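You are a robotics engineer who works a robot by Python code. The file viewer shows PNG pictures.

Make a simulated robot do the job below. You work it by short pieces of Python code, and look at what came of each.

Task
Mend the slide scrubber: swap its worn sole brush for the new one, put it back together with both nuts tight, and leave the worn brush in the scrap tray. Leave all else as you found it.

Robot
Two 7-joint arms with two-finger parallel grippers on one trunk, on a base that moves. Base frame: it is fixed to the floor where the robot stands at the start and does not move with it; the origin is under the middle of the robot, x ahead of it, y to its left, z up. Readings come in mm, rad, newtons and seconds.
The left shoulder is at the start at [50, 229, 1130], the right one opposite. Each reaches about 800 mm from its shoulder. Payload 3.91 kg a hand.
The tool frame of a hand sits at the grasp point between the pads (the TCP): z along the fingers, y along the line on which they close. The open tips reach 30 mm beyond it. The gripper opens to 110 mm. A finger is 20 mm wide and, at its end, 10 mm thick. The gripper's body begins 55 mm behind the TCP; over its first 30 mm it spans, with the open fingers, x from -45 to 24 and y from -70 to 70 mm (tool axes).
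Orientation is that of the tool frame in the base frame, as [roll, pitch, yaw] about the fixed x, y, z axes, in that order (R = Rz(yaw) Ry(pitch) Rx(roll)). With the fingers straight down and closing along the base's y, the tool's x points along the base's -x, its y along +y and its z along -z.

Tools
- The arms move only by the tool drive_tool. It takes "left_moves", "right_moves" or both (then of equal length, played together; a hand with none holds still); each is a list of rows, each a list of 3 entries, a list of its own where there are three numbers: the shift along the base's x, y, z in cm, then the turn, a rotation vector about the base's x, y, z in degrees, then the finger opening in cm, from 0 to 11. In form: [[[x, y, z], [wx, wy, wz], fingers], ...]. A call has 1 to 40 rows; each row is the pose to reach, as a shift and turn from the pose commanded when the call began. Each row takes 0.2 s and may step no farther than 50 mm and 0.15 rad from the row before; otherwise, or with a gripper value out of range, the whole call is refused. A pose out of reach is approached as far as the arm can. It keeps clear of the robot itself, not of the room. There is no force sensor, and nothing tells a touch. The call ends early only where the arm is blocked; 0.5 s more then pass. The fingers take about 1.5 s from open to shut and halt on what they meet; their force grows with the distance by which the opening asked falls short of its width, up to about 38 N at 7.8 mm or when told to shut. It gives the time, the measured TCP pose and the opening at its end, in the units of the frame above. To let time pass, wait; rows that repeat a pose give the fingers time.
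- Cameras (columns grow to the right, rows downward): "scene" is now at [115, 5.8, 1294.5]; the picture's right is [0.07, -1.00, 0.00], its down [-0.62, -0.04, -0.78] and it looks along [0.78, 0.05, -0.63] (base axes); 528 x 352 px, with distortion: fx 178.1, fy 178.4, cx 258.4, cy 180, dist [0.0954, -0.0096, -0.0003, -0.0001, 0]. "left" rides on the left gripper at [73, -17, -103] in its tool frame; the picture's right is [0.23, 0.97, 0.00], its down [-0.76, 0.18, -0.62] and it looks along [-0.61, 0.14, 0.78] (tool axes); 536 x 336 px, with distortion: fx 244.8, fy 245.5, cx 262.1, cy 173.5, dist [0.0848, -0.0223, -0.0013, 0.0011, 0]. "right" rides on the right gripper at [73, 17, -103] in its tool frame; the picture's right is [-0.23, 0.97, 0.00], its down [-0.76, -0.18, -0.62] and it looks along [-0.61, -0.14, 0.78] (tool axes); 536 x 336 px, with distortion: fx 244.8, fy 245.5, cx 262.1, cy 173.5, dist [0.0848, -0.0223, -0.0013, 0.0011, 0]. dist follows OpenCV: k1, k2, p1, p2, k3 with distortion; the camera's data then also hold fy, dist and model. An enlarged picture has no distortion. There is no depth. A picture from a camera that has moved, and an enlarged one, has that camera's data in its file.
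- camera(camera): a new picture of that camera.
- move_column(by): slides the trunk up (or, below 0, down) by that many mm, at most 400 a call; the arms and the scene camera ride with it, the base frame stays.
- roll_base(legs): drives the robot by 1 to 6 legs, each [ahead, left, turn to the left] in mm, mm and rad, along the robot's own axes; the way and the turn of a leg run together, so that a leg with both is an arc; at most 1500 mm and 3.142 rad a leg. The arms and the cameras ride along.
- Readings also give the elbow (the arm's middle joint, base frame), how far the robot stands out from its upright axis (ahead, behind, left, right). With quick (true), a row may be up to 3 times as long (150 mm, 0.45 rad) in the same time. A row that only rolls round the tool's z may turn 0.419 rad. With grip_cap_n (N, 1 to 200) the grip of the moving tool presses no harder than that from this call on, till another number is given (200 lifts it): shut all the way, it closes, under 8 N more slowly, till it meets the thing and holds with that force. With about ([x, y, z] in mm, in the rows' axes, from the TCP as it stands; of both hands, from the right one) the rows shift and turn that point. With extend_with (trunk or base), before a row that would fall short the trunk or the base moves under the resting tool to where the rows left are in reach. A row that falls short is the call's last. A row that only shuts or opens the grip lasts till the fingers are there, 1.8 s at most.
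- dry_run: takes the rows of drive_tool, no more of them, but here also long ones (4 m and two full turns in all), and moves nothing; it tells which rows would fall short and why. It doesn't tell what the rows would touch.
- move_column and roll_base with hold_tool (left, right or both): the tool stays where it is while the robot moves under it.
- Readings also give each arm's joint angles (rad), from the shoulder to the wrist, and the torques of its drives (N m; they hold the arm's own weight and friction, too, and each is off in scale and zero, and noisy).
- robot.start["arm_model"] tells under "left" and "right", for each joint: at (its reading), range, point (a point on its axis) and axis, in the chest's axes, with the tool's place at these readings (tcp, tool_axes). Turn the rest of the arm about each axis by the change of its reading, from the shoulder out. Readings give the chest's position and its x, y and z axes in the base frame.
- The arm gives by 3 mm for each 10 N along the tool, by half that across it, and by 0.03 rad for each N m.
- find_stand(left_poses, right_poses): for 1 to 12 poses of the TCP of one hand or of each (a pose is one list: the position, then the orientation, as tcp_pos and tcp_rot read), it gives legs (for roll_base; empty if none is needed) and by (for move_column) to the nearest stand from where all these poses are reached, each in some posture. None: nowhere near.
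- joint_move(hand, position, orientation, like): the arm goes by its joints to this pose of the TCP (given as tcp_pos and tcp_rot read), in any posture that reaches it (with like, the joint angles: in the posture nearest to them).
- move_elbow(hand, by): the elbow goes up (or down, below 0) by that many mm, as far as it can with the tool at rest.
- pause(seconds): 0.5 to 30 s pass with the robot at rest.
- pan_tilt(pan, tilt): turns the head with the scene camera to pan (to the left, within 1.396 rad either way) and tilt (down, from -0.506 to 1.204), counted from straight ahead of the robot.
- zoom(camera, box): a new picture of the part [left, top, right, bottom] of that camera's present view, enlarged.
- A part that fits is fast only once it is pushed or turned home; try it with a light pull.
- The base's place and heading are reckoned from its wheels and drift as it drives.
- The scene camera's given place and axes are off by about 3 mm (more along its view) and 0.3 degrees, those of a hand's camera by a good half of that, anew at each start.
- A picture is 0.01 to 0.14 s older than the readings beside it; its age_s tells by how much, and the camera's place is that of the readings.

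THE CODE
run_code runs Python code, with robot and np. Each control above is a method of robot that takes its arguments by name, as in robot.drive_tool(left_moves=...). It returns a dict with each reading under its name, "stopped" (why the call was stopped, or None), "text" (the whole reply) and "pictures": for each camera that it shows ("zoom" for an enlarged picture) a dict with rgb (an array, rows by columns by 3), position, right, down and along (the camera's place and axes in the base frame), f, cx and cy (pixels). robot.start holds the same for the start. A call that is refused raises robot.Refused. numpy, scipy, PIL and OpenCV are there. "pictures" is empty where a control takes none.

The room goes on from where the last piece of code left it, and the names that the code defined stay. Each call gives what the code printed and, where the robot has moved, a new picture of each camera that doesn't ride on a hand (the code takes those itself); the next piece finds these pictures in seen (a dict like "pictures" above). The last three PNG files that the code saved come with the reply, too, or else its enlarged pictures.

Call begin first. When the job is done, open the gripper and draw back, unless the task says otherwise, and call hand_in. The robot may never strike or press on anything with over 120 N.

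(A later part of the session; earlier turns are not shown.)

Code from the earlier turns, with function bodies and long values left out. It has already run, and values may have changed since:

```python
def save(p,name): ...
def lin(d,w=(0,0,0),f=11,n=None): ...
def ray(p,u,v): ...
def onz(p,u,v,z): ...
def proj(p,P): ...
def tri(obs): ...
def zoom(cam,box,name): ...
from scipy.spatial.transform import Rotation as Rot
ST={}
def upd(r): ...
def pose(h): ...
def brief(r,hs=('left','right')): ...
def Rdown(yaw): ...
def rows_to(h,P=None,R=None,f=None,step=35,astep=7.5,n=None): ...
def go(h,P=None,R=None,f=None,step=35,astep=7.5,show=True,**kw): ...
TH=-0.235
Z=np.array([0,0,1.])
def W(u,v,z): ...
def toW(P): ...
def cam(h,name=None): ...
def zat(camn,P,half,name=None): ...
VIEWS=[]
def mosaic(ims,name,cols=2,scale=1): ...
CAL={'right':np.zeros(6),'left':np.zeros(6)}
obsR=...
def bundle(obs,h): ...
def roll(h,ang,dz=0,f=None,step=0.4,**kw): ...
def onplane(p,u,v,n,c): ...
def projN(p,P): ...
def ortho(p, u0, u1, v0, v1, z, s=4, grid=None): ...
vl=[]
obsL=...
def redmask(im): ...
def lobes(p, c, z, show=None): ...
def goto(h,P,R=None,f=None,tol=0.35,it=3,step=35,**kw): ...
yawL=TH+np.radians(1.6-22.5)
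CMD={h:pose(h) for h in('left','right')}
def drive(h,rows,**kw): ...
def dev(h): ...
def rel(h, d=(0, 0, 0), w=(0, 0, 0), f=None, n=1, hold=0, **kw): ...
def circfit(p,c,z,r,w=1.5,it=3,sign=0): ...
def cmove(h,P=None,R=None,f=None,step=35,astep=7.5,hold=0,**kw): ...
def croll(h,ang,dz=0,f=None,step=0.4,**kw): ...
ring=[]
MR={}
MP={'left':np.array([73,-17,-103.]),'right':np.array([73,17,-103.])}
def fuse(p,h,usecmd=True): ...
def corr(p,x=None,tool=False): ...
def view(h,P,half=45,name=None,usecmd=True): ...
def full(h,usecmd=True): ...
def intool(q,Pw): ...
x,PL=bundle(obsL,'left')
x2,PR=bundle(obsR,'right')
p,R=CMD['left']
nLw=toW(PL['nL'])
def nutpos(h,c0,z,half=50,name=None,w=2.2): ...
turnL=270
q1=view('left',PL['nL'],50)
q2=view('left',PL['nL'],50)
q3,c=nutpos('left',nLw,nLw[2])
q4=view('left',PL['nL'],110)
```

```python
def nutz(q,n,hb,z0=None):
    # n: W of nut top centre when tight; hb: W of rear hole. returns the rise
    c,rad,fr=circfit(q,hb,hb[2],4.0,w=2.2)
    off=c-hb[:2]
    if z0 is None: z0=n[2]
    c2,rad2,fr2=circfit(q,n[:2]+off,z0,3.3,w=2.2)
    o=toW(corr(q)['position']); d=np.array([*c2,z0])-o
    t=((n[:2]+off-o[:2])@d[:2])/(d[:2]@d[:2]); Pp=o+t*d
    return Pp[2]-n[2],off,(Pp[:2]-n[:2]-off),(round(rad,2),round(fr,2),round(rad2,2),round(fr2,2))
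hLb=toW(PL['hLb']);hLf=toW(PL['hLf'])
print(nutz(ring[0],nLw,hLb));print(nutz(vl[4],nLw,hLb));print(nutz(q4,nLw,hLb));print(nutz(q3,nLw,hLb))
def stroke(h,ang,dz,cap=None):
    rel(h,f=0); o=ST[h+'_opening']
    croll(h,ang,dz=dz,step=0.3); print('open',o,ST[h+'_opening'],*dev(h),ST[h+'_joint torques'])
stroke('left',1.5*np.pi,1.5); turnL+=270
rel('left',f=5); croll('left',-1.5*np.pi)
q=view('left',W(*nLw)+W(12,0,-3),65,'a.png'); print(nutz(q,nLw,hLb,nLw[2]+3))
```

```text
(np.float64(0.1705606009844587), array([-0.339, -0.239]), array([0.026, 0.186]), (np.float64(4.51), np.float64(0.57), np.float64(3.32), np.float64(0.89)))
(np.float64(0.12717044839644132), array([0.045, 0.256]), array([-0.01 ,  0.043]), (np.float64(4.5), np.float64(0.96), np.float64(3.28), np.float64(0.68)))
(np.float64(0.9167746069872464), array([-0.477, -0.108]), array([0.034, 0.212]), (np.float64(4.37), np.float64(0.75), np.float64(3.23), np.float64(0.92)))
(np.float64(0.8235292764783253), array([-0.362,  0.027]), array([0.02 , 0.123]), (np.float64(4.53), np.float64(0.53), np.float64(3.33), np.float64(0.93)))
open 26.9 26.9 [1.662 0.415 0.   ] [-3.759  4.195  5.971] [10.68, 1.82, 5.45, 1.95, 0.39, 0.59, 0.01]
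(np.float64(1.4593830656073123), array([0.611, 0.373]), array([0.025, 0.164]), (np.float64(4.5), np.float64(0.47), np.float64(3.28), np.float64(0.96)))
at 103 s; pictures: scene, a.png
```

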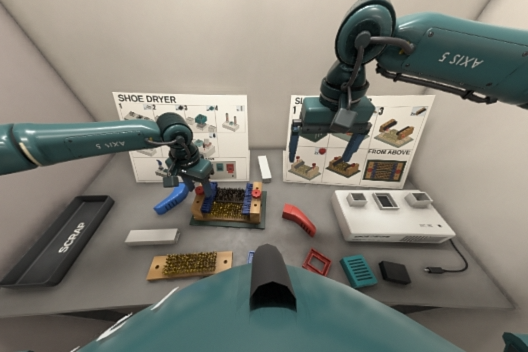

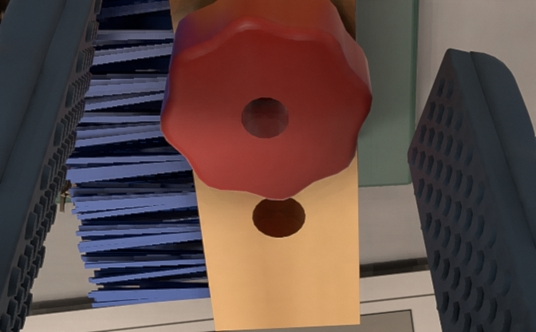

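```python
def measure_nut(h,n,hf,z0):
    qa=view(h,W(*hf),45); qb=view(h,W(n[0],n[1],z0),50)
    qb['tcp']=qa['tcp']
    c,rad,fr=circfit(qa,hf,hf[2],4.5,w=2.5)
    off=c-hf[:2]
    c2,rad2,fr2=circfit(qb,n[:2]+off,z0,3.3,w=2.2)
    o=toW(corr(qb)['position']); d=np.array([*c2,z0])-o
    t=((n[:2]+off-o[:2])@d[:2])/(d[:2]@d[:2]); Pp=o+t*d
    tl=intool(qb,Pp)
    lb=lobes(qb,Pp,Pp[2]-0.7)
    print('rise %.2f'%(Pp[2]-n[2]),'off',off,'side',(Pp[:2]-n[:2]-off),'fit %.2f %.2f %.2f %.2f'%(rad,fr,rad2,fr2),'tool',tl,'phase %.1f res %.2f'%(lb['phase'],lb['res']))
    return Pp[2]-n[2],tl,Pp-toW(qb['tcp'][0]),lb,qb
rise,tl,dW,lb,qb=measure_nut('left',nLw,hLf,nLw[2]+1.5)
logL=[(turnL,rise)];pics=[]
for k in range(4):
    rel('left',(0.6*dW[0],0.6*dW[1],(15.5+dW[2])*0.7))
    stroke('left',1.5*np.pi,1.1); turnL+=270
    rel('left',f=4.6); croll('left',-1.5*np.pi)
    r0=rise
    rise,tl,dW,lb,qb=measure_nut('left',nLw,hLf,nLw[2]+rise+0.75); logL.append((turnL,rise));pics.append(qb)
    if abs(rise-r0-0.75)>0.45: break
print(logL);mosaic(pics,'a.png')
```

```text
rise 1.90 off [0.321 0.265] side [0.051 0.337] fit 4.73 0.97 3.34 0.97 tool [ 0.241  0.345 17.253] phase 2.2 res 0.05
open 26.8 26.8 [ 1.004 -0.253  0.029] [-0.593  4.069  2.974] [10.78, 2.01, 5.5, 1.75, 0.27, 0.54, 0.04]
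rise 2.47 off [ 0.585 -0.211] side [0.046 0.302] fit 4.71 0.94 3.32 1.00 tool [ 0.091  0.076 16.086] phase 2.0 res 0.05
open 26.9 26.9 [ 1.047  0.327 -0.761] [-5.05   3.611  6.973] [10.88, 1.72, 5.49, 1.73, 0.28, 0.52, 0.03]
rise 3.08 off [ 0.067 -0.043] side [0.05  0.322] fit 4.71 0.90 3.32 0.99 tool [-0.081  0.119 16.402] phase 2.4 res 0.06
open 26.8 26.8 [ 1.964 -0.367  0.171] [-3.369 -0.429  6.98 ] [11.12, 1.0, 5.75, 1.03, 0.46, 0.74, -0.05]
rise 3.91 off [0.156 0.045] side [0.054 0.343] fit 4.72 0.93 3.34 1.00 tool [ 0.479  0.021 15.619] phase 2.7 res 0.06
open 26.8 26.7 [0.379 1.204 0.155] [-1.523  4.426  0.972] [11.79, 1.07, 6.22, 0.64, 0.12, 0.22, 0.02]
rise 3.37 off [0.177 0.504] side [0.046 0.319] fit 4.70 0.94 3.31 1.00 tool [-0.118  0.159 16.998] phase 2.7 res 0.05
[(540, np.float64(1.9000822951715008)), (810, np.float64(2.4696815182248884)), (1080, np.float64(3.076815749977186)), (1350, np.float64(3.914252453143604)), (1620, np.float64(3.37314343806986))]
at 136 s; pictures: scene, a.png
```

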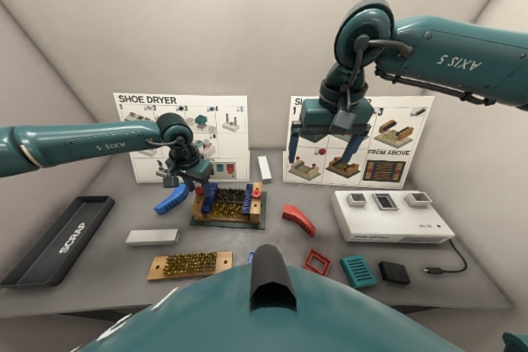

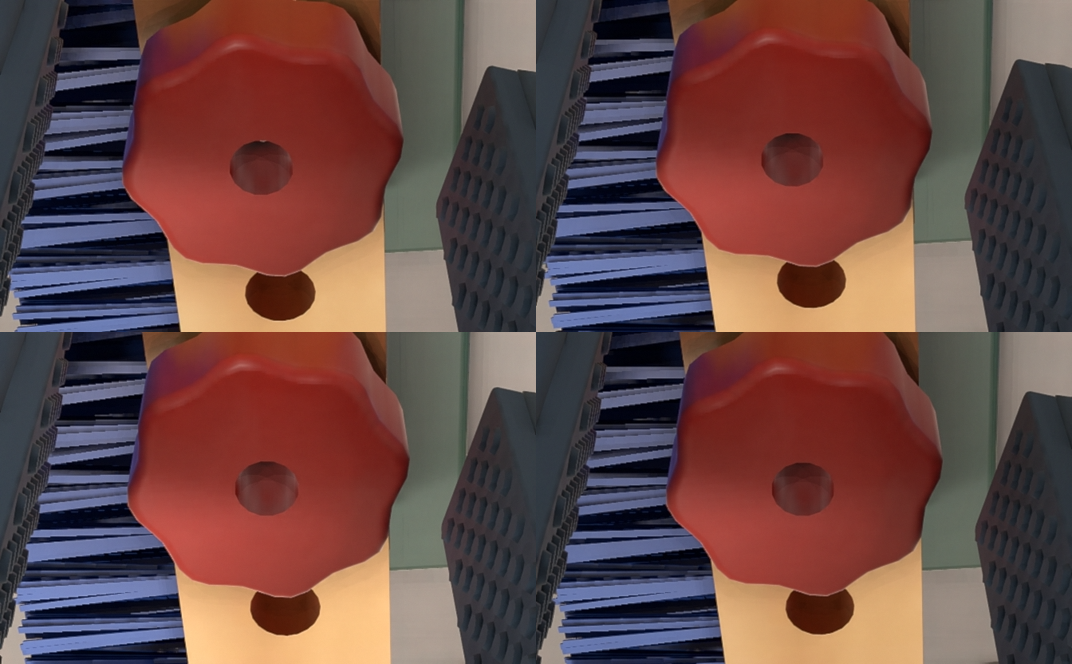

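```python
rel('left',(0.6*dW[0],0.6*dW[1],(15.5+dW[2])*0.7))
rel('left',f=0)
ref=zoom('scene',[185,170,275,240],'x.png')
rel('left',(0,0,4),n=2); print(*dev('left'),ST['left_joint torques'])
rise,tl,dW,lb,qb=measure_nut('left',nLw,hLf,nLw[2]+7)
z=zoom('scene',[185,170,275,240],'x.png')
mosaic([ref,z],'a.png')
```

```text
[ 0.788 -0.358  0.503] [-4.205 -3.747  0.175] [12.67, 1.1, 6.03, 0.92, 0.05, 0.21, -0.04]
rise 7.91 off [ 0.195 -0.289] side [0.059 0.386] fit 4.71 0.92 3.38 0.92 tool [-0.184  0.123 16.097] phase 2.1 res 0.45
at 138 s; pictures: scene, x.png, a.png
```

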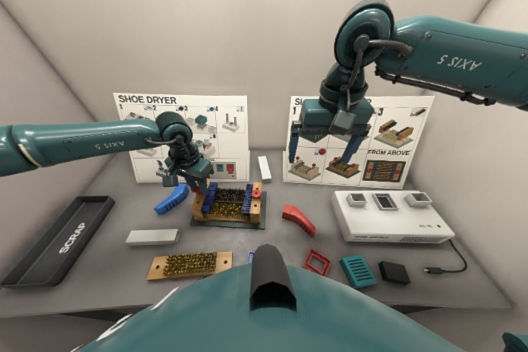

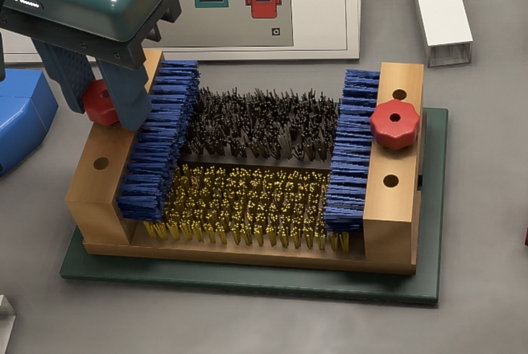

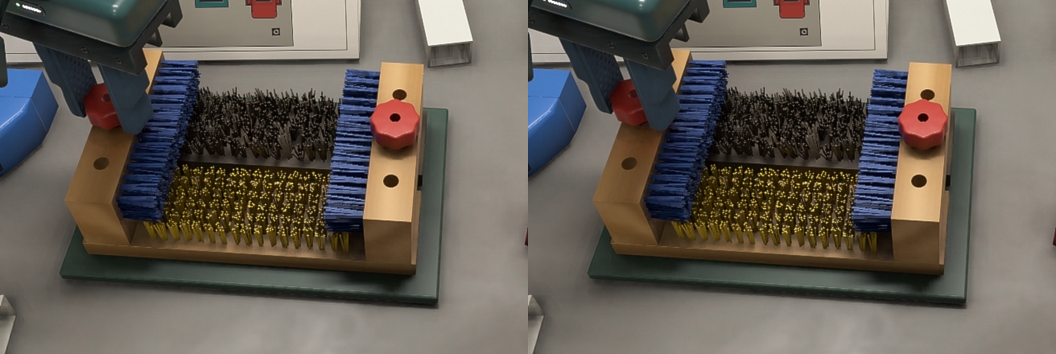

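```python
rel('left',(0,0,30),n=4)
a=view('left',W(790,121,925),70)
cmove('left',W(740,170,1010),Rdown(yawL))
b=view('left',W(790,121,915),45); b2=view('left',W(720,150,845),45)
cmove('left',W(668,100,960),Rdown(yawL))
c_=view('left',W(720,150,845),45)
mosaic([a,b,b2,c_],'a.png')
F=full('left'); save(F,'b.png')
```

```text
at 142 s; pictures: scene, a.png, b.png
```

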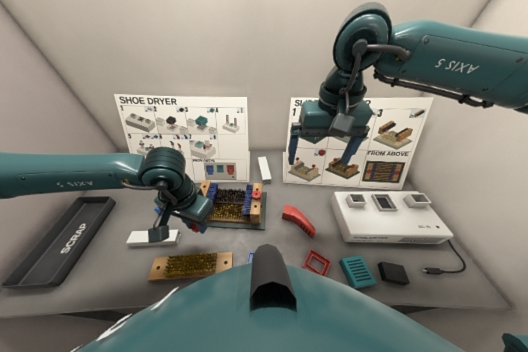

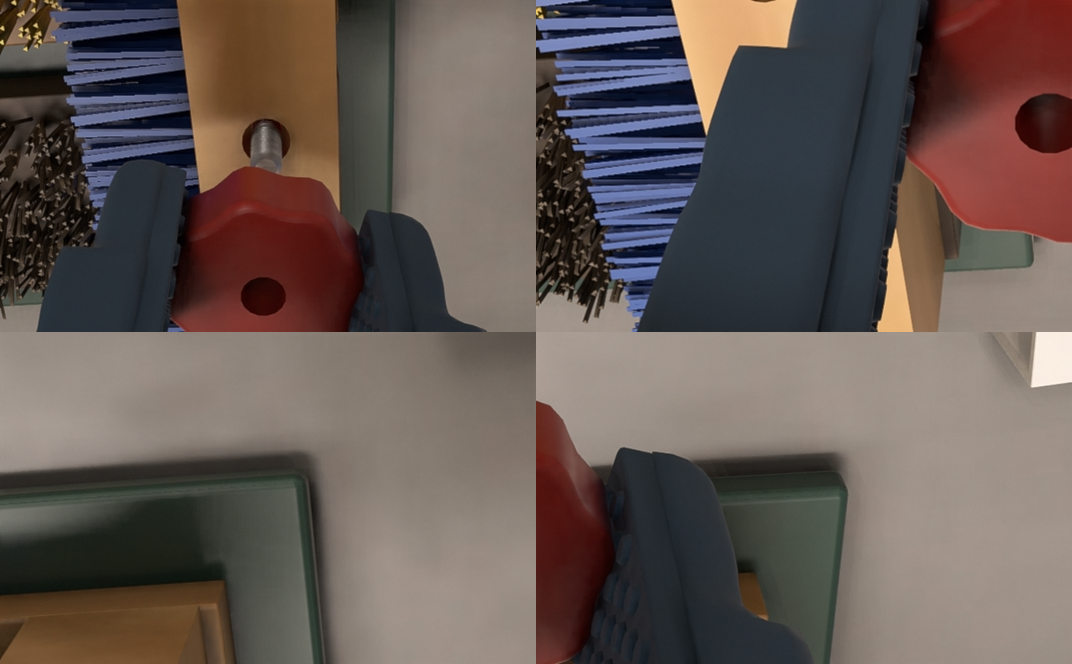

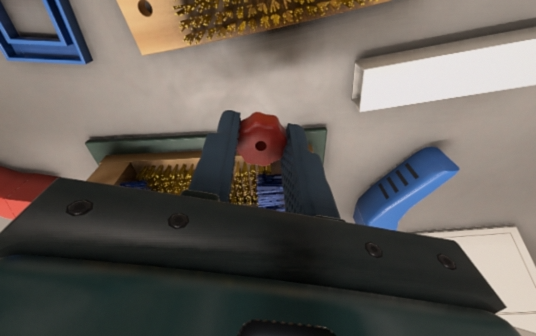

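```python
cmove('left',W(650,190,960),Rdown(TH))
d_=view('left',W(720,153,845),35)
cmove('left',W(668,100,960),Rdown(TH))
e_=view('left',W(706,-80,845),35)
mosaic([d_,e_],'a.png')
P,e=tri([(corr(b2),304,150),(corr(c_),309,155)]);print(toW(P),e)
```

```text
[720.07  157.65  844.281] [array([ 1.6, -2.1]), array([-1.8,  1.8])]
at 144 s; pictures: scene, a.png
```

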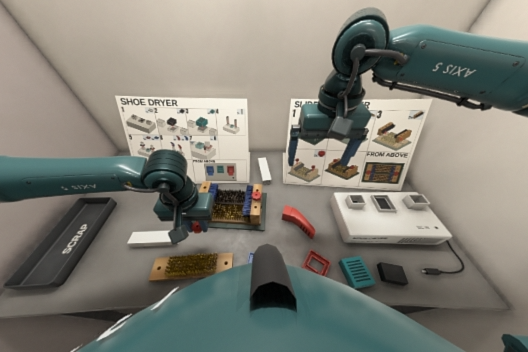

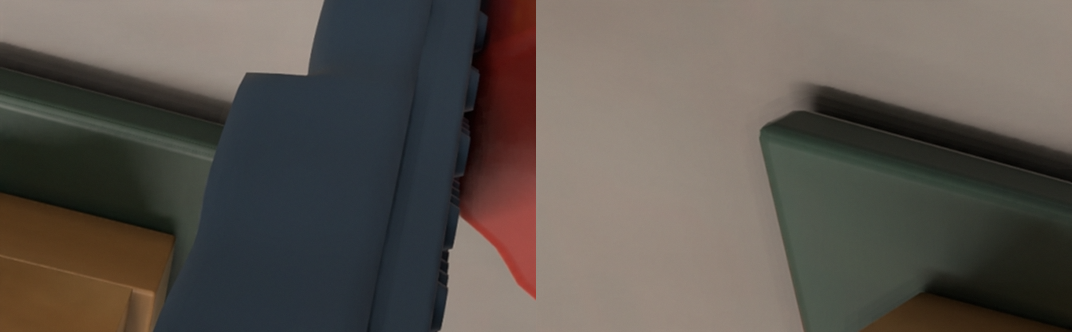

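```python
def devz(h):
    p=robot.camera(camera=h)['pictures'][h]; fuse(p,h)
    return toW(p['read'][0]-CMD[h][0])
cmove('left',W(668,100,886),Rdown(TH),step=25)
for k in range(9):
    d=devz('left'); print(round(CMD['left'][0][2],1),d,ST['left_joint torques'],np.array(ST['left_joint angles']))
    if d[2]>1.8: break
    rel('left',(0,0,-2))
q=view('left',W(668,100,850),110,'a.png',usecmd=False)
```

```text
886.0 [-0.714  0.116 -0.504] [9.56, 2.11, 4.78, 2.25, -0.03, 0.09, 0.03] [ 1.234  0.836 -1.756  2.122 -2.004  1.332 -1.782]
884.0 [-0.55   0.024  0.323] [8.72, 1.11, 4.61, 1.92, -0.08, 0.07, -0.05] [ 1.232  0.836 -1.758  2.119 -2.007  1.328 -1.784]
882.0 [-0.061  0.08   0.128] [9.01, 1.44, 4.35, 2.48, -0.11, 0.12, -0.02] [ 1.227  0.834 -1.759  2.114 -2.011  1.325 -1.785]
880.0 [-0.247  0.445 -0.719] [8.77, 1.35, 4.38, 2.56, -0.09, 0.07, 0.0] [ 1.223  0.833 -1.761  2.11  -2.016  1.321 -1.785]
878.0 [-0.134 -0.281  0.174] [8.87, 1.35, 4.55, 1.97, -0.07, 0.05, -0.05] [ 1.22   0.831 -1.763  2.107 -2.019  1.318 -1.785]
876.0 [ 0.718  0.085 -0.316] [9.23, 2.1, 4.98, 2.45, -0.12, 0.26, 0.03] [ 1.216  0.829 -1.765  2.101 -2.023  1.314 -1.787]
874.0 [0.314 0.18  0.493] [8.9, 1.48, 4.68, 2.27, -0.04, 0.06, -0.08] [ 1.213  0.827 -1.766  2.098 -2.028  1.311 -1.787]
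872.0 [-0.362 -0.044  1.286] [7.59, 1.27, 3.92, 1.54, -0.18, -0.08, -0.02] [ 1.211  0.827 -1.766  2.096 -2.03   1.309 -1.787]
870.0 [-0.391 -0.066  3.284] [6.72, 0.97, 3.35, 0.84, -0.28, -0.25, -0.08] [ 1.211  0.827 -1.766  2.096 -2.03   1.309 -1.787]
at 149 s; pictures: scene, a.png
```

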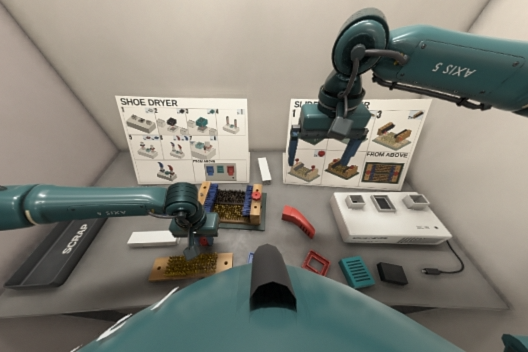

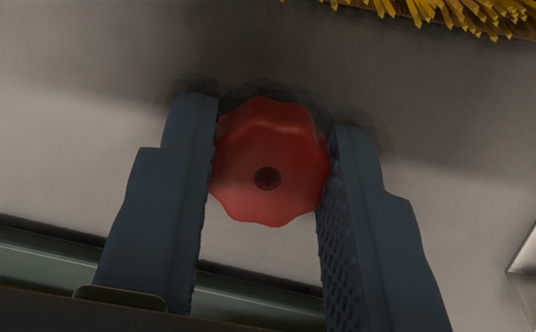

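```python
ZT=837.5
rel('left',(0,0,2.7)); rel('left',f=4.6)
q,c=nutpos('left',[668,100],857); nutA=np.array([*c,857]); print(lobes(q,c,856.3))
rel('left',(0,0,120),n=4)
cmove('left',W(690,230,1080),Rdown(TH))
print(ST['stands out'])
CMD['right']=pose('right')
nRw=np.array([778.0,-55.0,933.8])
ds=[]
for P in [W(740,-120,1100),W(778,-55,1060),W(778,-55,1020),W(778,-55,1000)]:
    cmove('right',P,Rdown(TH),f=5); 
    p=robot.camera(camera='right')['pictures']['right']; fuse(p,'right')
    ds.append(np.r_[p['read'][0]-CMD['right'][0],(p['read'][1]*CMD['right'][1].inv()).as_rotvec()])
print(np.array(ds))
def fixcmd(h,ds):
    m=np.mean(ds,0);p,R=CMD[h];CMD[h]=(p+m[:3],Rot.from_rotvec(m[3:])*R)
fixcmd('right',ds)
cmove('right',W(778,-55,1000),Rdown(TH))
q,c=nutpos('right',nRw,nRw[2],name='a.png'); print(lobes(q,c,nRw[2]-0.7))
```

```text
nut [667.711  99.778] r 3.35 fr 1.00 tool [-0.296  0.167 15.288] hand [667.364  99.598 872.287]
{'r': np.float64(14.355962031203719), 'dc': array([-0.095, -0.052]), 'amp': np.float64(0.6498264337543292), 'phase': np.float64(-21.62873104014303), 'res': np.float64(0.041627220189521766)}
[469.0, 295.0, 583.0, 465.0]
[[ 1.4   -0.212 -1.53  -0.005  0.002 -0.003]
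 [ 1.427  1.071 -2.484 -0.003  0.003 -0.002]
 [ 1.175 -0.412 -1.643 -0.003 -0.    -0.003]
 [ 1.229  0.062 -1.514 -0.001  0.001 -0.002]]
nut [777.667 -55.353] r 3.32 fr 0.99 tool [ 0.204 -0.082 66.267] hand [ 777.916  -55.475 1000.067]
{'r': np.float64(14.351629259843778), 'dc': array([-0.129,  0.045]), 'amp': np.float64(0.6384308281006756), 'phase': np.float64(1.8119658183963638), 'res': np.float64(0.05225156152186888)}
at 157 s; pictures: scene, a.png
```

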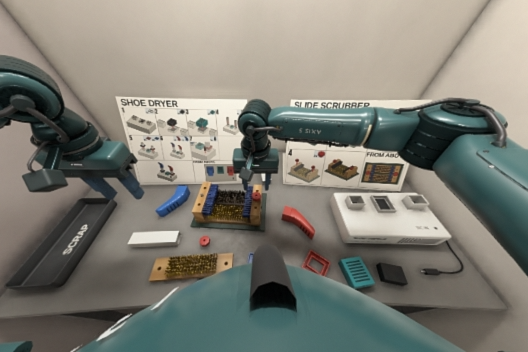

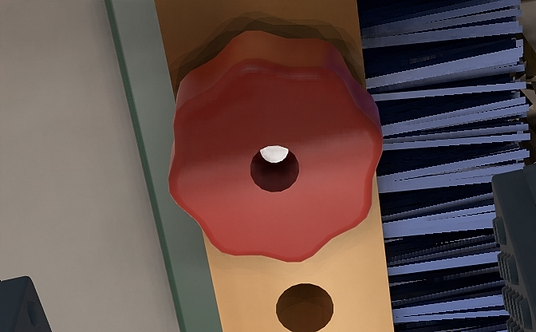

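```python
nRw=np.array([777.7,-55.3,933.8]); sh=nRw-toW(PR['nR'])
hRf=toW(PR['hRf'])+sh;hRb=toW(PR['hRb'])+sh
yawR=TH+np.radians(1.8+22.5)
cmove('right',W(nRw[0],nRw[1],949.3),Rdown(yawR),step=15)
rise,tl,dW,lb,qb=measure_nut('right',nRw,hRf,nRw[2]); print(dW,ST['right_joint angles']); rise0R=rise
croll('right',-np.pi)
q,c=nutpos('right',nRw,nRw[2])
croll('right',-np.pi/2)
q,c=nutpos('right',nRw,nRw[2]); print(ST['right_joint angles'])
ref=zoom('scene',[185,170,275,240],'x.png')
rel('right',f=0); print(ST['right_opening'])
rel('right',w=(0,0,np.radians(15)),n=3); print(ST['right_opening'],*dev('right'),ST['right_joint torques'])
z=zoom('scene',[185,170,275,240],'x.png')
q=view('right',W(*nRw),110)
mosaic([ref,z,qb,q],'a.png')
```

```text
rise -0.36 off [0.322 0.547] side [ 0.059 -0.276] fit 4.67 0.99 3.32 1.00 tool [-0.291 -0.717 16.308] phase 1.8 res 0.05
[  0.522  -0.49  -16.311] [1.41, 0.197, -1.667, 1.492, -1.714, 1.431, -2.257]
nut [778.676 -53.991] r 3.31 fr 1.00 tool [ 1.63  -0.355 15.929] hand [777.37  -54.918 949.735]
nut [778.72  -55.424] r 3.31 fr 0.97 tool [ 0.253 -1.315 16.022] hand [777.497 -55.718 949.829]
[1.178, 0.187, -1.365, 1.494, -1.963, 1.663, 2.398]
26.6
26.6 [ 1.865  1.024 -0.5  ] [-0.375  0.459 -3.118] [10.11, -1.21, 3.5, 4.64, 0.55, 0.24, -0.01]
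at 163 s; pictures: scene, x.png, a.png
```

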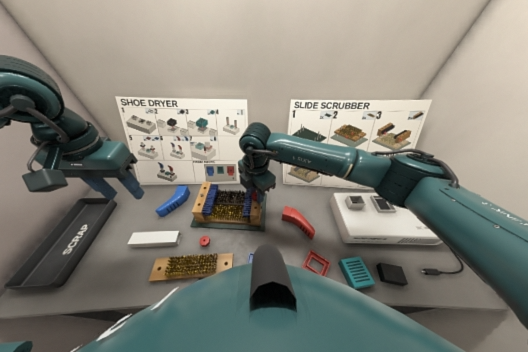

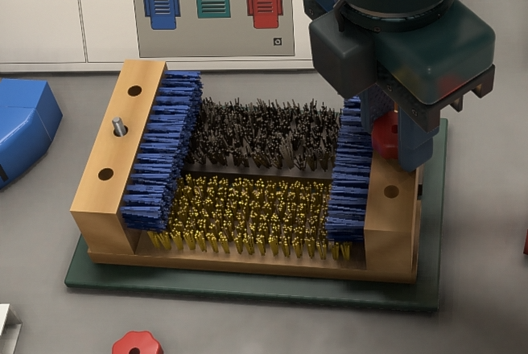

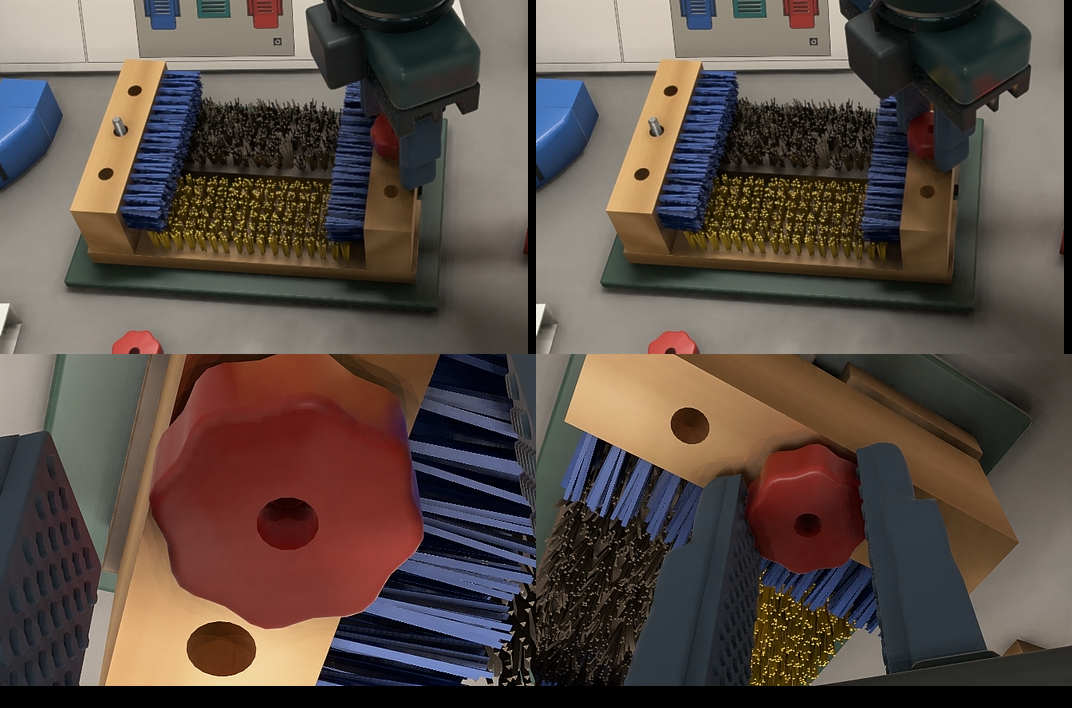

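```python
rel('right',(0.9,0.3,0))
croll('right',np.radians(255),dz=0.9,step=0.3); turnR=270; print(*dev('right'),ST['right_joint torques'])
rel('right',f=4.6)
rise,tl,dW,lb,qb=measure_nut('right',nRw,hRf,nRw[2]+0.75)
logR=[(0,rise0R),(turnR,rise)];pics=[qb]
for k in range(6):
    rel('right',(0.3*dW[0],0.3*dW[1],(15.8+dW[2])*0.7))
    croll('right',-1.5*np.pi)
    stroke('right',1.5*np.pi,1.1); turnR+=270
    rel('right',f=4.6)
    r0=rise
    rise,tl,dW,lb,qb=measure_nut('right',nRw,hRf,nRw[2]+rise+0.75); logR.append((turnR,round(rise,2)));pics.append(qb)
    if abs(rise-r0-0.75)>0.45: break
print(logR);mosaic(pics[-4:],'a.png')
```

```text
[-0.118 -0.769  0.4  ] [1.037 1.569 3.477] [10.73, -0.87, 4.42, 2.04, -0.08, -0.12, 0.19]
rise 0.56 off [0.652 0.258] side [ 0.06  -0.279] fit 4.69 0.99 3.32 1.00 tool [-0.285 -0.31  16.637] phase 2.2 res 0.07
open 26.4 26.4 [-0.177 -0.096  0.686] [-0.71   2.974 10.477] [12.03, 0.15, 5.06, 1.33, -0.51, -0.23, 0.08]
rise 0.83 off [0.089 0.327] side [ 0.055 -0.247] fit 4.66 0.99 3.30 1.00 tool [ 0.769  0.44  16.502] phase 2.4 res 0.04
[(0, np.float64(-0.36023419505522725)), (270, np.float64(0.5607349913866528)), (540, np.float64(0.83))]
at 176 s; pictures: scene, a.png
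```

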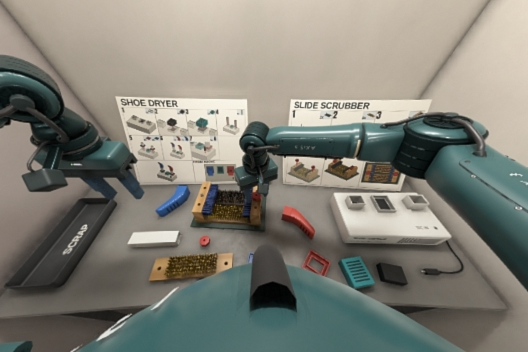

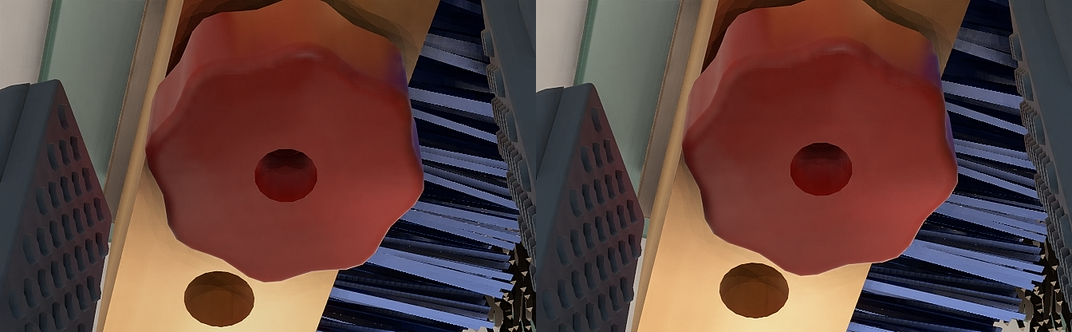

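```python
for k in range(4):
    rel('right',(0.3*dW[0],0.3*dW[1],(15.8+dW[2])*0.7))
    croll('right',-1.5*np.pi)
    stroke('right',1.5*np.pi,1.1); turnR+=270
    rel('right',f=4.6)
    r0=rise
    rise,tl,dW,lb,qb=measure_nut('right',nRw,hRf,nRw[2]+rise+0.75); logR.append((turnR,round(rise,2)));pics.append(qb)
    if rise-r0<0.1: break
print(logR);mosaic(pics[-4:],'a.png')
```

```text
open 26.7 26.7 [-0.036  0.457  0.775] [3.362 3.714 0.473] [10.72, -0.72, 4.34, 2.04, -0.09, -0.07, 0.07]
rise 2.05 off [0.886 0.879] side [ 0.073 -0.329] fit 4.69 0.99 3.33 1.00 tool [-0.335 -0.258 16.229] phase 2.5 res 0.05
open 26.9 26.9 [ 0.436  0.193 -0.124] [3.685 0.572 2.479] [10.8, -0.85, 4.44, 2.02, -0.09, -0.16, 0.08]
rise 2.48 off [0.616 0.239] side [ 0.055 -0.253] fit 4.66 0.99 3.31 1.00 tool [ 0.224 -0.274 15.848] phase 2.4 res 0.05
open 27.0 27.0 [ 0.159 -1.032  0.211] [ 5.258 -5.299  5.487] [11.4, -0.54, 4.82, 1.97, -0.11, 0.18, 0.13]
rise 3.29 off [1.486 1.22 ] side [ 0.069 -0.299] fit 4.68 0.97 3.32 1.00 tool [-0.876  0.25  17.01 ] phase 2.6 res 0.06
open 26.9 26.9 [-0.465  0.417 -0.247] [8.154 0.4   2.489] [10.88, -0.46, 4.76, 2.18, -0.06, -0.05, 0.22]
rise 3.03 off [0.521 0.46 ] side [ 0.083 -0.37 ] fit 4.66 0.99 3.29 1.00 tool [ 0.172 -0.22  17.178] phase 2.4 res 0.05
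[(0, np.float64(-0.36023419505522725)), (270, np.float64(0.5607349913866528)), (540, np.float64(0.83)), (810, np.float64(2.05)), (1080, np.float64(2.48)), (1350, np.float64(3.29)), (1620, np.float64(3.03))]
at 209 s; pictures: scene, a.png
```

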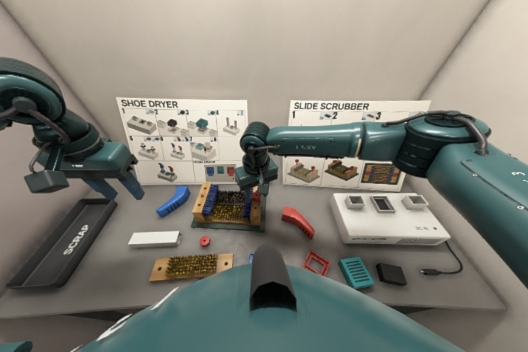

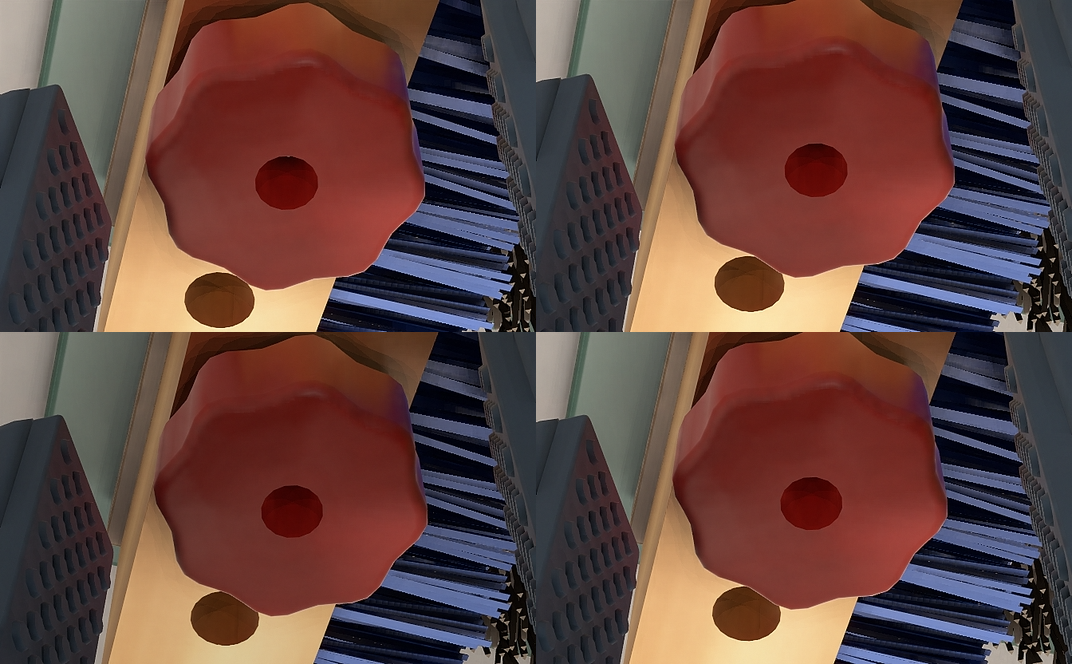

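```python
rel('right',(0.3*dW[0],0.3*dW[1],(15.5+dW[2])*0.7))
rel('right',f=0)
rel('right',(0,0,4),n=2); print(*dev('right'),ST['right_joint torques'])
rise,tl,dW,lb,qb=measure_nut('right',nRw,hRf,nRw[2]+7)
def descend(h,zmin,step=1.5,thr=1.6,verbose=True):
    # lower in steps until the joints stall or zmin is reached
    q0=np.array(ST[h+'_joint angles']);stall=0
    while CMD[h][0][2]>zmin+1e-6:
        s=min(step,CMD[h][0][2]-zmin)
        rel(h,(0,0,-s)); d=devz(h); q1=np.array(ST[h+'_joint angles']); dq=np.abs(q1-q0).sum()*1000; q0=q1
        if verbose: print(round(CMD[h][0][2],1),d,'dq %.0f'%dq,ST[h+'_joint torques'][:6])
        if d[2]>thr: return d
    return None
if rise>6:
    rel('right',(0,0,35),n=4)
    cmove('right',W(668,20,990),Rdown(TH))
    cmove('right',W(668,20,881),Rdown(TH),step=25)
    d=descend('right',868)
    print(d)
    q=view('right',W(668,20,850),110,'a.png',usecmd=False)
```

```text
[-0.475 -0.267 -0.571] [8.154 0.4   2.489] [11.04, -0.26, 4.9, 2.27, -0.03, -0.06, 0.23]
rise 6.32 off [0.86  0.465] side [ 0.075 -0.34 ] fit 4.68 0.97 3.32 1.00 tool [-0.035 -0.284 16.005] phase 2.7 res 0.24
879.5 [0.041 0.241 0.669] dq 14 [8.77, -1.45, 4.3, 2.54, -0.15, -0.25]
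878.0 [ 0.304 -0.173  0.781] dq 10 [8.91, -1.71, 4.3, 2.77, -0.19, -0.23]
876.5 [ 0.242 -0.072  1.352] dq 9 [8.89, -1.69, 4.35, 2.77, -0.2, -0.25]
875.0 [ 0.522 -0.384 -0.141] dq 23 [8.87, -1.69, 4.32, 2.76, -0.19, -0.24]
873.5 [ 0.072 -0.566  0.88 ] dq 12 [8.46, -1.45, 3.63, 2.27, -0.07, 0.0]
872.0 [ 0.046 -0.556  2.391] dq 6 [7.65, -1.51, 3.06, 2.02, -0.21, -0.3]
[ 0.046 -0.556  2.391]
at 218 s; pictures: scene, a.png
```

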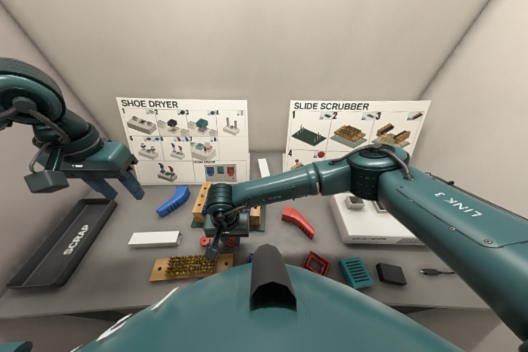

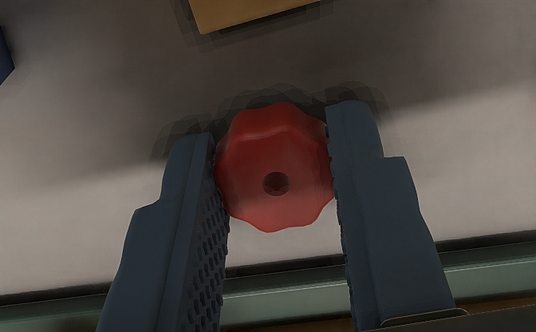

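```python
rel('right',(0,0,1.8)); rel('right',f=4.6)
q,c=nutpos('right',[668,20],858); nutB=np.array([*c,858]); print(lobes(q,c,857.3))
rel('right',(0,0,130),n=4)
YS=TH-0.0725
cmove('right',W(700,-43,985),Rdown(YS),f=8)
a=view('right',W(745,-43,895),90)
cmove('right',W(778,-20,1000),Rdown(YS-np.pi/2))
b=view('right',W(778,-43,895),130)
cmove('right',W(778,-43,1030),Rdown(YS))
c_=view('right',W(778,-43,905),110)
c2=view('right',W(778,-55,920),30)
mosaic([a,b,c_,c2],'a.png')
```

```text
nut [668.723  19.497] r 3.40 fr 1.00 tool [-0.876 -0.292 16.067] hand [667.821  19.679 874.067]
{'r': np.float64(14.448522736855619), 'dc': array([0.011, 0.032]), 'amp': np.float64(0.6885178035330228), 'phase': np.float64(-21.825686015498007), 'res': np.float64(0.05243944696414032)}
at 227 s; pictures: scene, a.png
```

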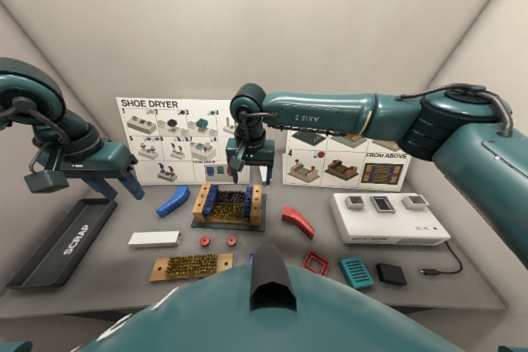

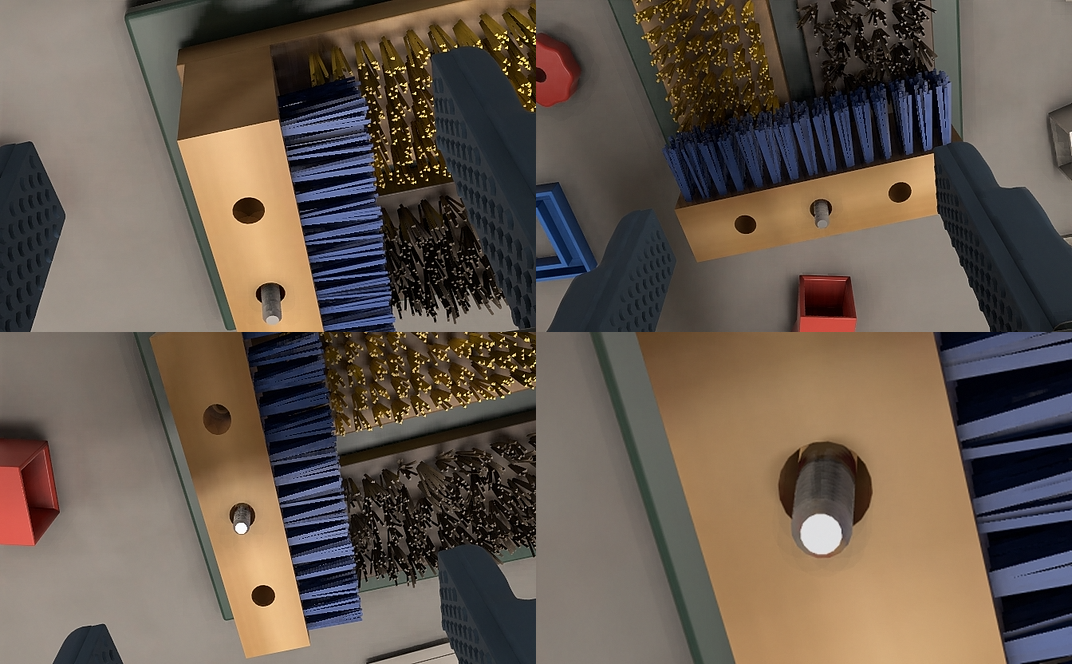

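```python
AS=-0.0725
Us=np.array([np.cos(AS),np.sin(AS),0]);Vs=np.array([-np.sin(AS),np.cos(AS),0])  # scrubber axes in W
for nm,c0 in(('f',hRf),('b',hRb)):
    print(nm,circfit(c_,c0,914.5,4.6,w=2.5))
sR=np.array([778.2,-54.9,0])
g=sR+12*Vs
cmove('right',W(g[0],g[1],960),Rdown(YS),f=7.5)
cmove('right',W(g[0],g[1],922),Rdown(YS),step=15)
ims=[view('right',W(g[0],g[1],905),130)]
for f in(5.6,5.2,4.8):
    rel('right',f=f); print(f,ST['right_opening'],devz('right'))
    ims.append(view('right',W(g[0],g[1],905),130))
mosaic(ims,'a.png')
```

```text
f (array([745.221, -52.627]), np.float64(4.595563810751158), np.float64(0.9583333333333334))
b (array([811.186, -57.206]), np.float64(4.386807114410633), np.float64(0.7361111111111112))
5.6 55.7 [-0.762  0.185 -0.401]
5.2 52.1 [-0.752  0.133 -0.402]
4.8 50.8 [-0.763  0.182 -0.351]
at 231 s; pictures: scene, a.png
```

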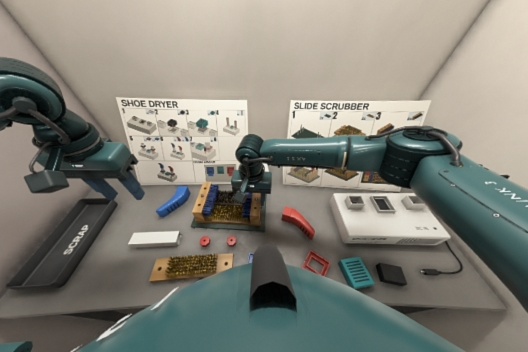

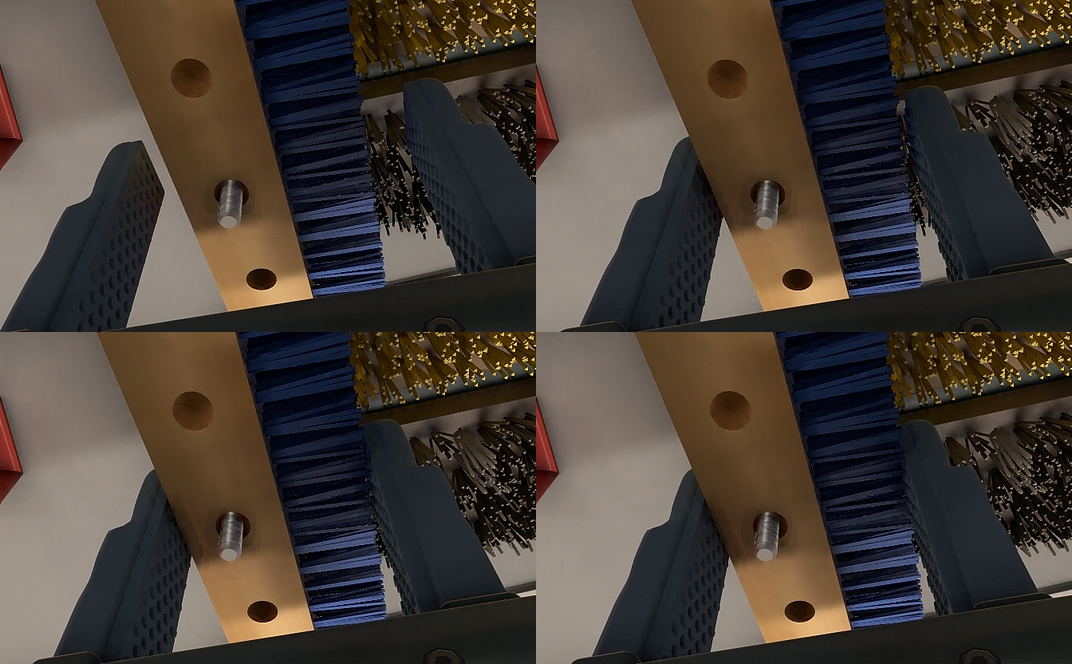

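```python
rel('right',f=0); print(ST['right_opening'])
def holes_tool(h,guess,z,r=4.5,usecmd=True,half=40):
    out=[];qs=[]
    for c0 in guess:
        q=view(h,W(c0[0],c0[1],z),half,usecmd=usecmd); res=circfit(q,c0,z,r,w=2.5); qs.append(q)
        if res is None: out.append(None); print('nofit'); continue
        c,rad,fr=res; t=intool(q,[*c,z]); out.append(t); print('hole',c,'r %.2f fr %.2f'%(rad,fr),'tool',t)
    return out,qs
gripR0=CMD['right']
tR0,_=holes_tool('right',[hRf,hRb],914.5)
ims=[view('right',W(g[0],g[1],905),130)]
rel('right',(0,0,6),n=3); print(devz('right'),ST['right_joint torques'])
ims.append(view('right',W(g[0],g[1],911),130))
rel('right',(0,0,14),n=5); print(devz('right'),ST['right_joint torques'])
ims.append(view('right',W(g[0],g[1],925),130))
ims.append(zoom('scene',[185,170,295,243],'x.png'))
mosaic(ims,'a.png')
```

```text
50.1
hole [745.008 -52.006] r 4.67 fr 0.99 tool [ 32.81  -11.581   7.253]
hole [810.819 -56.623] r 4.65 fr 1.00 tool [-33.163 -11.547   7.152]
[ 0.551  0.298 -0.013] [11.25, -0.48, 4.88, 2.46, -0.11, -0.12, 0.21]
[ 0.506 -0.842  0.012] [11.3, -0.49, 4.82, 2.41, -0.18, -0.12, 0.2]
at 234 s; pictures: scene, x.png, a.png
```

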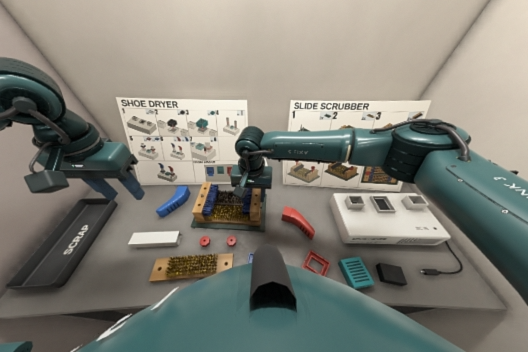

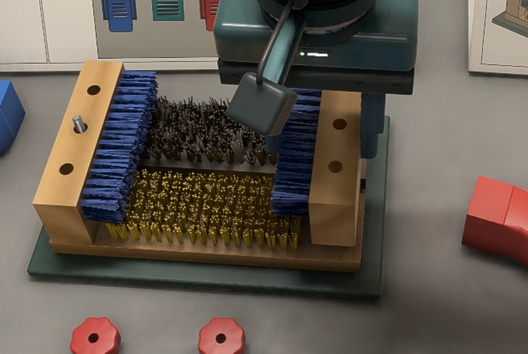

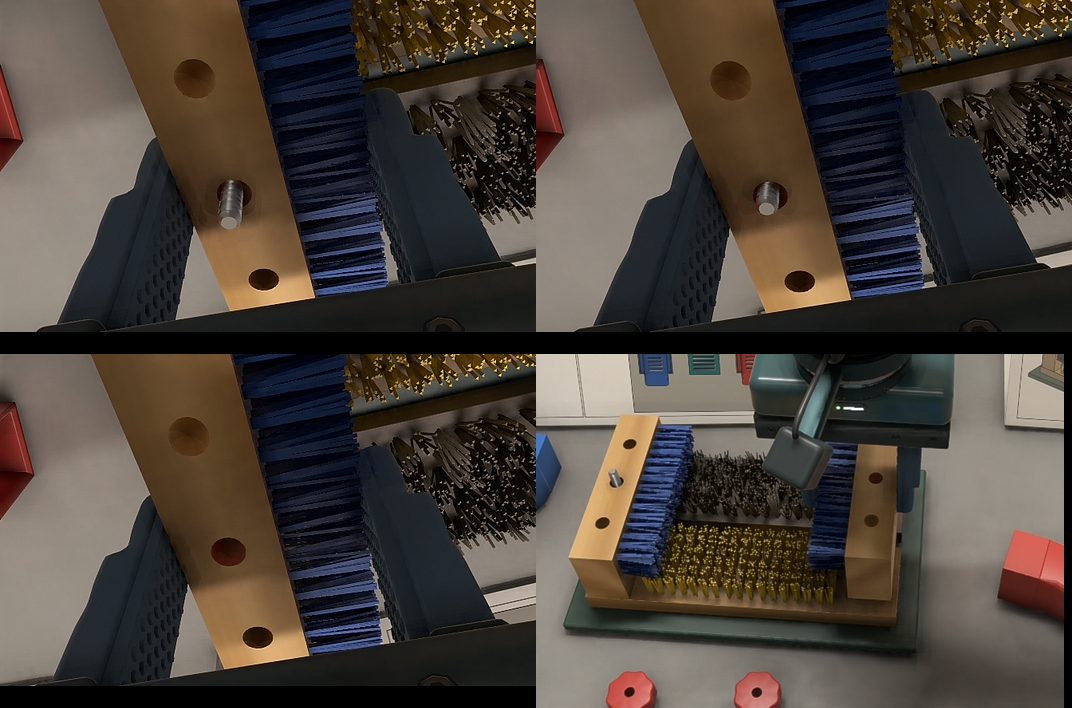

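```python
rel('right',(0,0,30),n=8); print(devz('right'))
rel('right',(0,0,35),n=7); print(devz('right'))
a=zoom('scene',[185,150,295,223],'x.png')
rel('right',(0,0,30),n=2)
cmove('right',W(720,-230,1080),Rdown(YS))
sL=np.array([790.7,120.7,0]); gl=sL-11.6*Vs
cmove('left',W(gl[0],gl[1],1030),Rdown(YS),f=7.5)
cmove('left',W(gl[0],gl[1],975),Rdown(YS),f=7.5)
print(devz('left'))
t,qs=holes_tool('left',[hLf,hLb],912.1)
b=view('left',W(785,60,890),180)
mosaic([a,b],'a.png')
```

```text
[-0.114 -1.302  0.97 ]
[-0.062 -0.242  1.029]
[ 1.733  0.157 -0.941]
hole [757.896 123.192] r 4.69 fr 0.97 tool [34.424 11.673 62.035]
hole [823.938 118.723] r 4.61 fr 1.00 tool [-31.767  11.97   62.445]
at 243 s; pictures: scene, x.png, a.png
```

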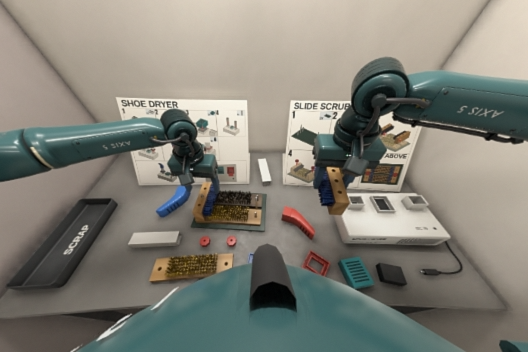

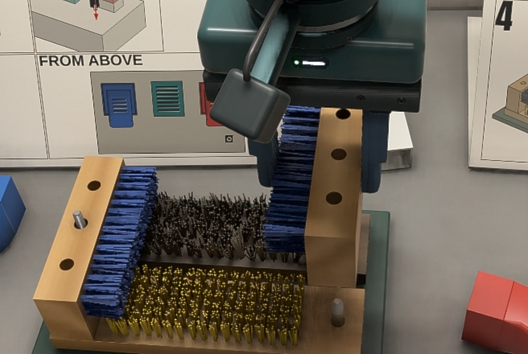

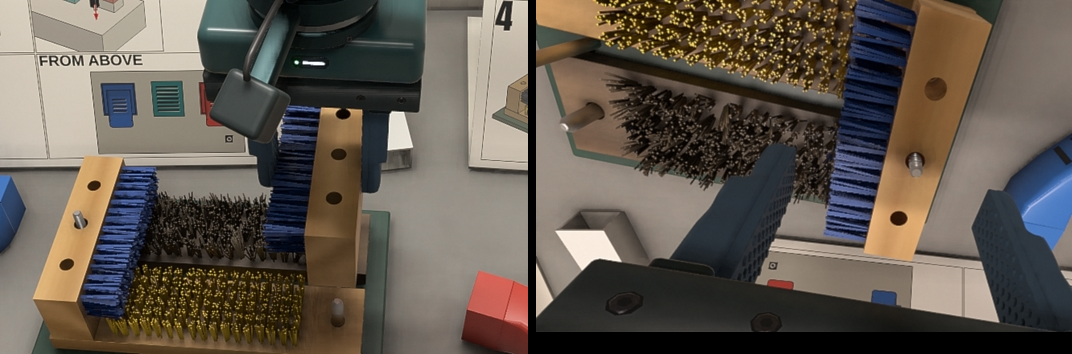

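```python
p,R=CMD['left'];CMD['left']=(p+W(1.1,0,-0.3),R)
cmove('left',W(gl[0],gl[1],920),Rdown(YS),step=15)
t,qs=holes_tool('left',[hLf,hLb],912.1)
rel('left',f=5.6); rel('left',f=0); print(ST['left_opening'])
gripL0=CMD['left']
tL0,_=holes_tool('left',[hLf,hLb],912.1)
ims=[view('left',W(gl[0],gl[1],905),130)]
rel('left',(0,0,6),n=3); print(devz('left'),ST['left_joint torques'])
ims.append(view('left',W(gl[0],gl[1],911),130))
rel('left',(0,0,14),n=5); d=devz('left');print(d,ST['left_joint torques'])
if d[2]>-2:
    rel('left',(0,0,30),n=8); print(devz('left'))
    rel('left',(0,0,35),n=7); print(devz('left'))
ims.append(view('left',CMD['left'][0]-15*Z,130))
ims.append(zoom('scene',[165,150,295,236],'x.png'))
mosaic(ims,'a.png')
```

```text
hole [758.439 123.139] r 4.70 fr 0.89 tool [31.708 12.442  7.864]
hole [824.99  118.656] r 4.66 fr 1.00 tool [-34.992  12.715   8.201]
50.1
hole [758.53  122.367] r 4.71 fr 0.90 tool [31.554 11.625  7.822]
hole [825.122 117.852] r 4.67 fr 1.00 tool [-35.189  11.861   8.153]
[-1.718  0.489 -0.256] [13.38, 1.64, 6.61, 1.11, 0.1, 0.24, -0.02]
[-0.73   1.05   1.189] [12.66, 1.82, 6.24, 1.11, 0.05, 0.25, -0.07]
[-0.146 -0.396  0.512]
[-0.204  1.028  0.531]
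at 252 s; pictures: scene, x.png, a.png
```

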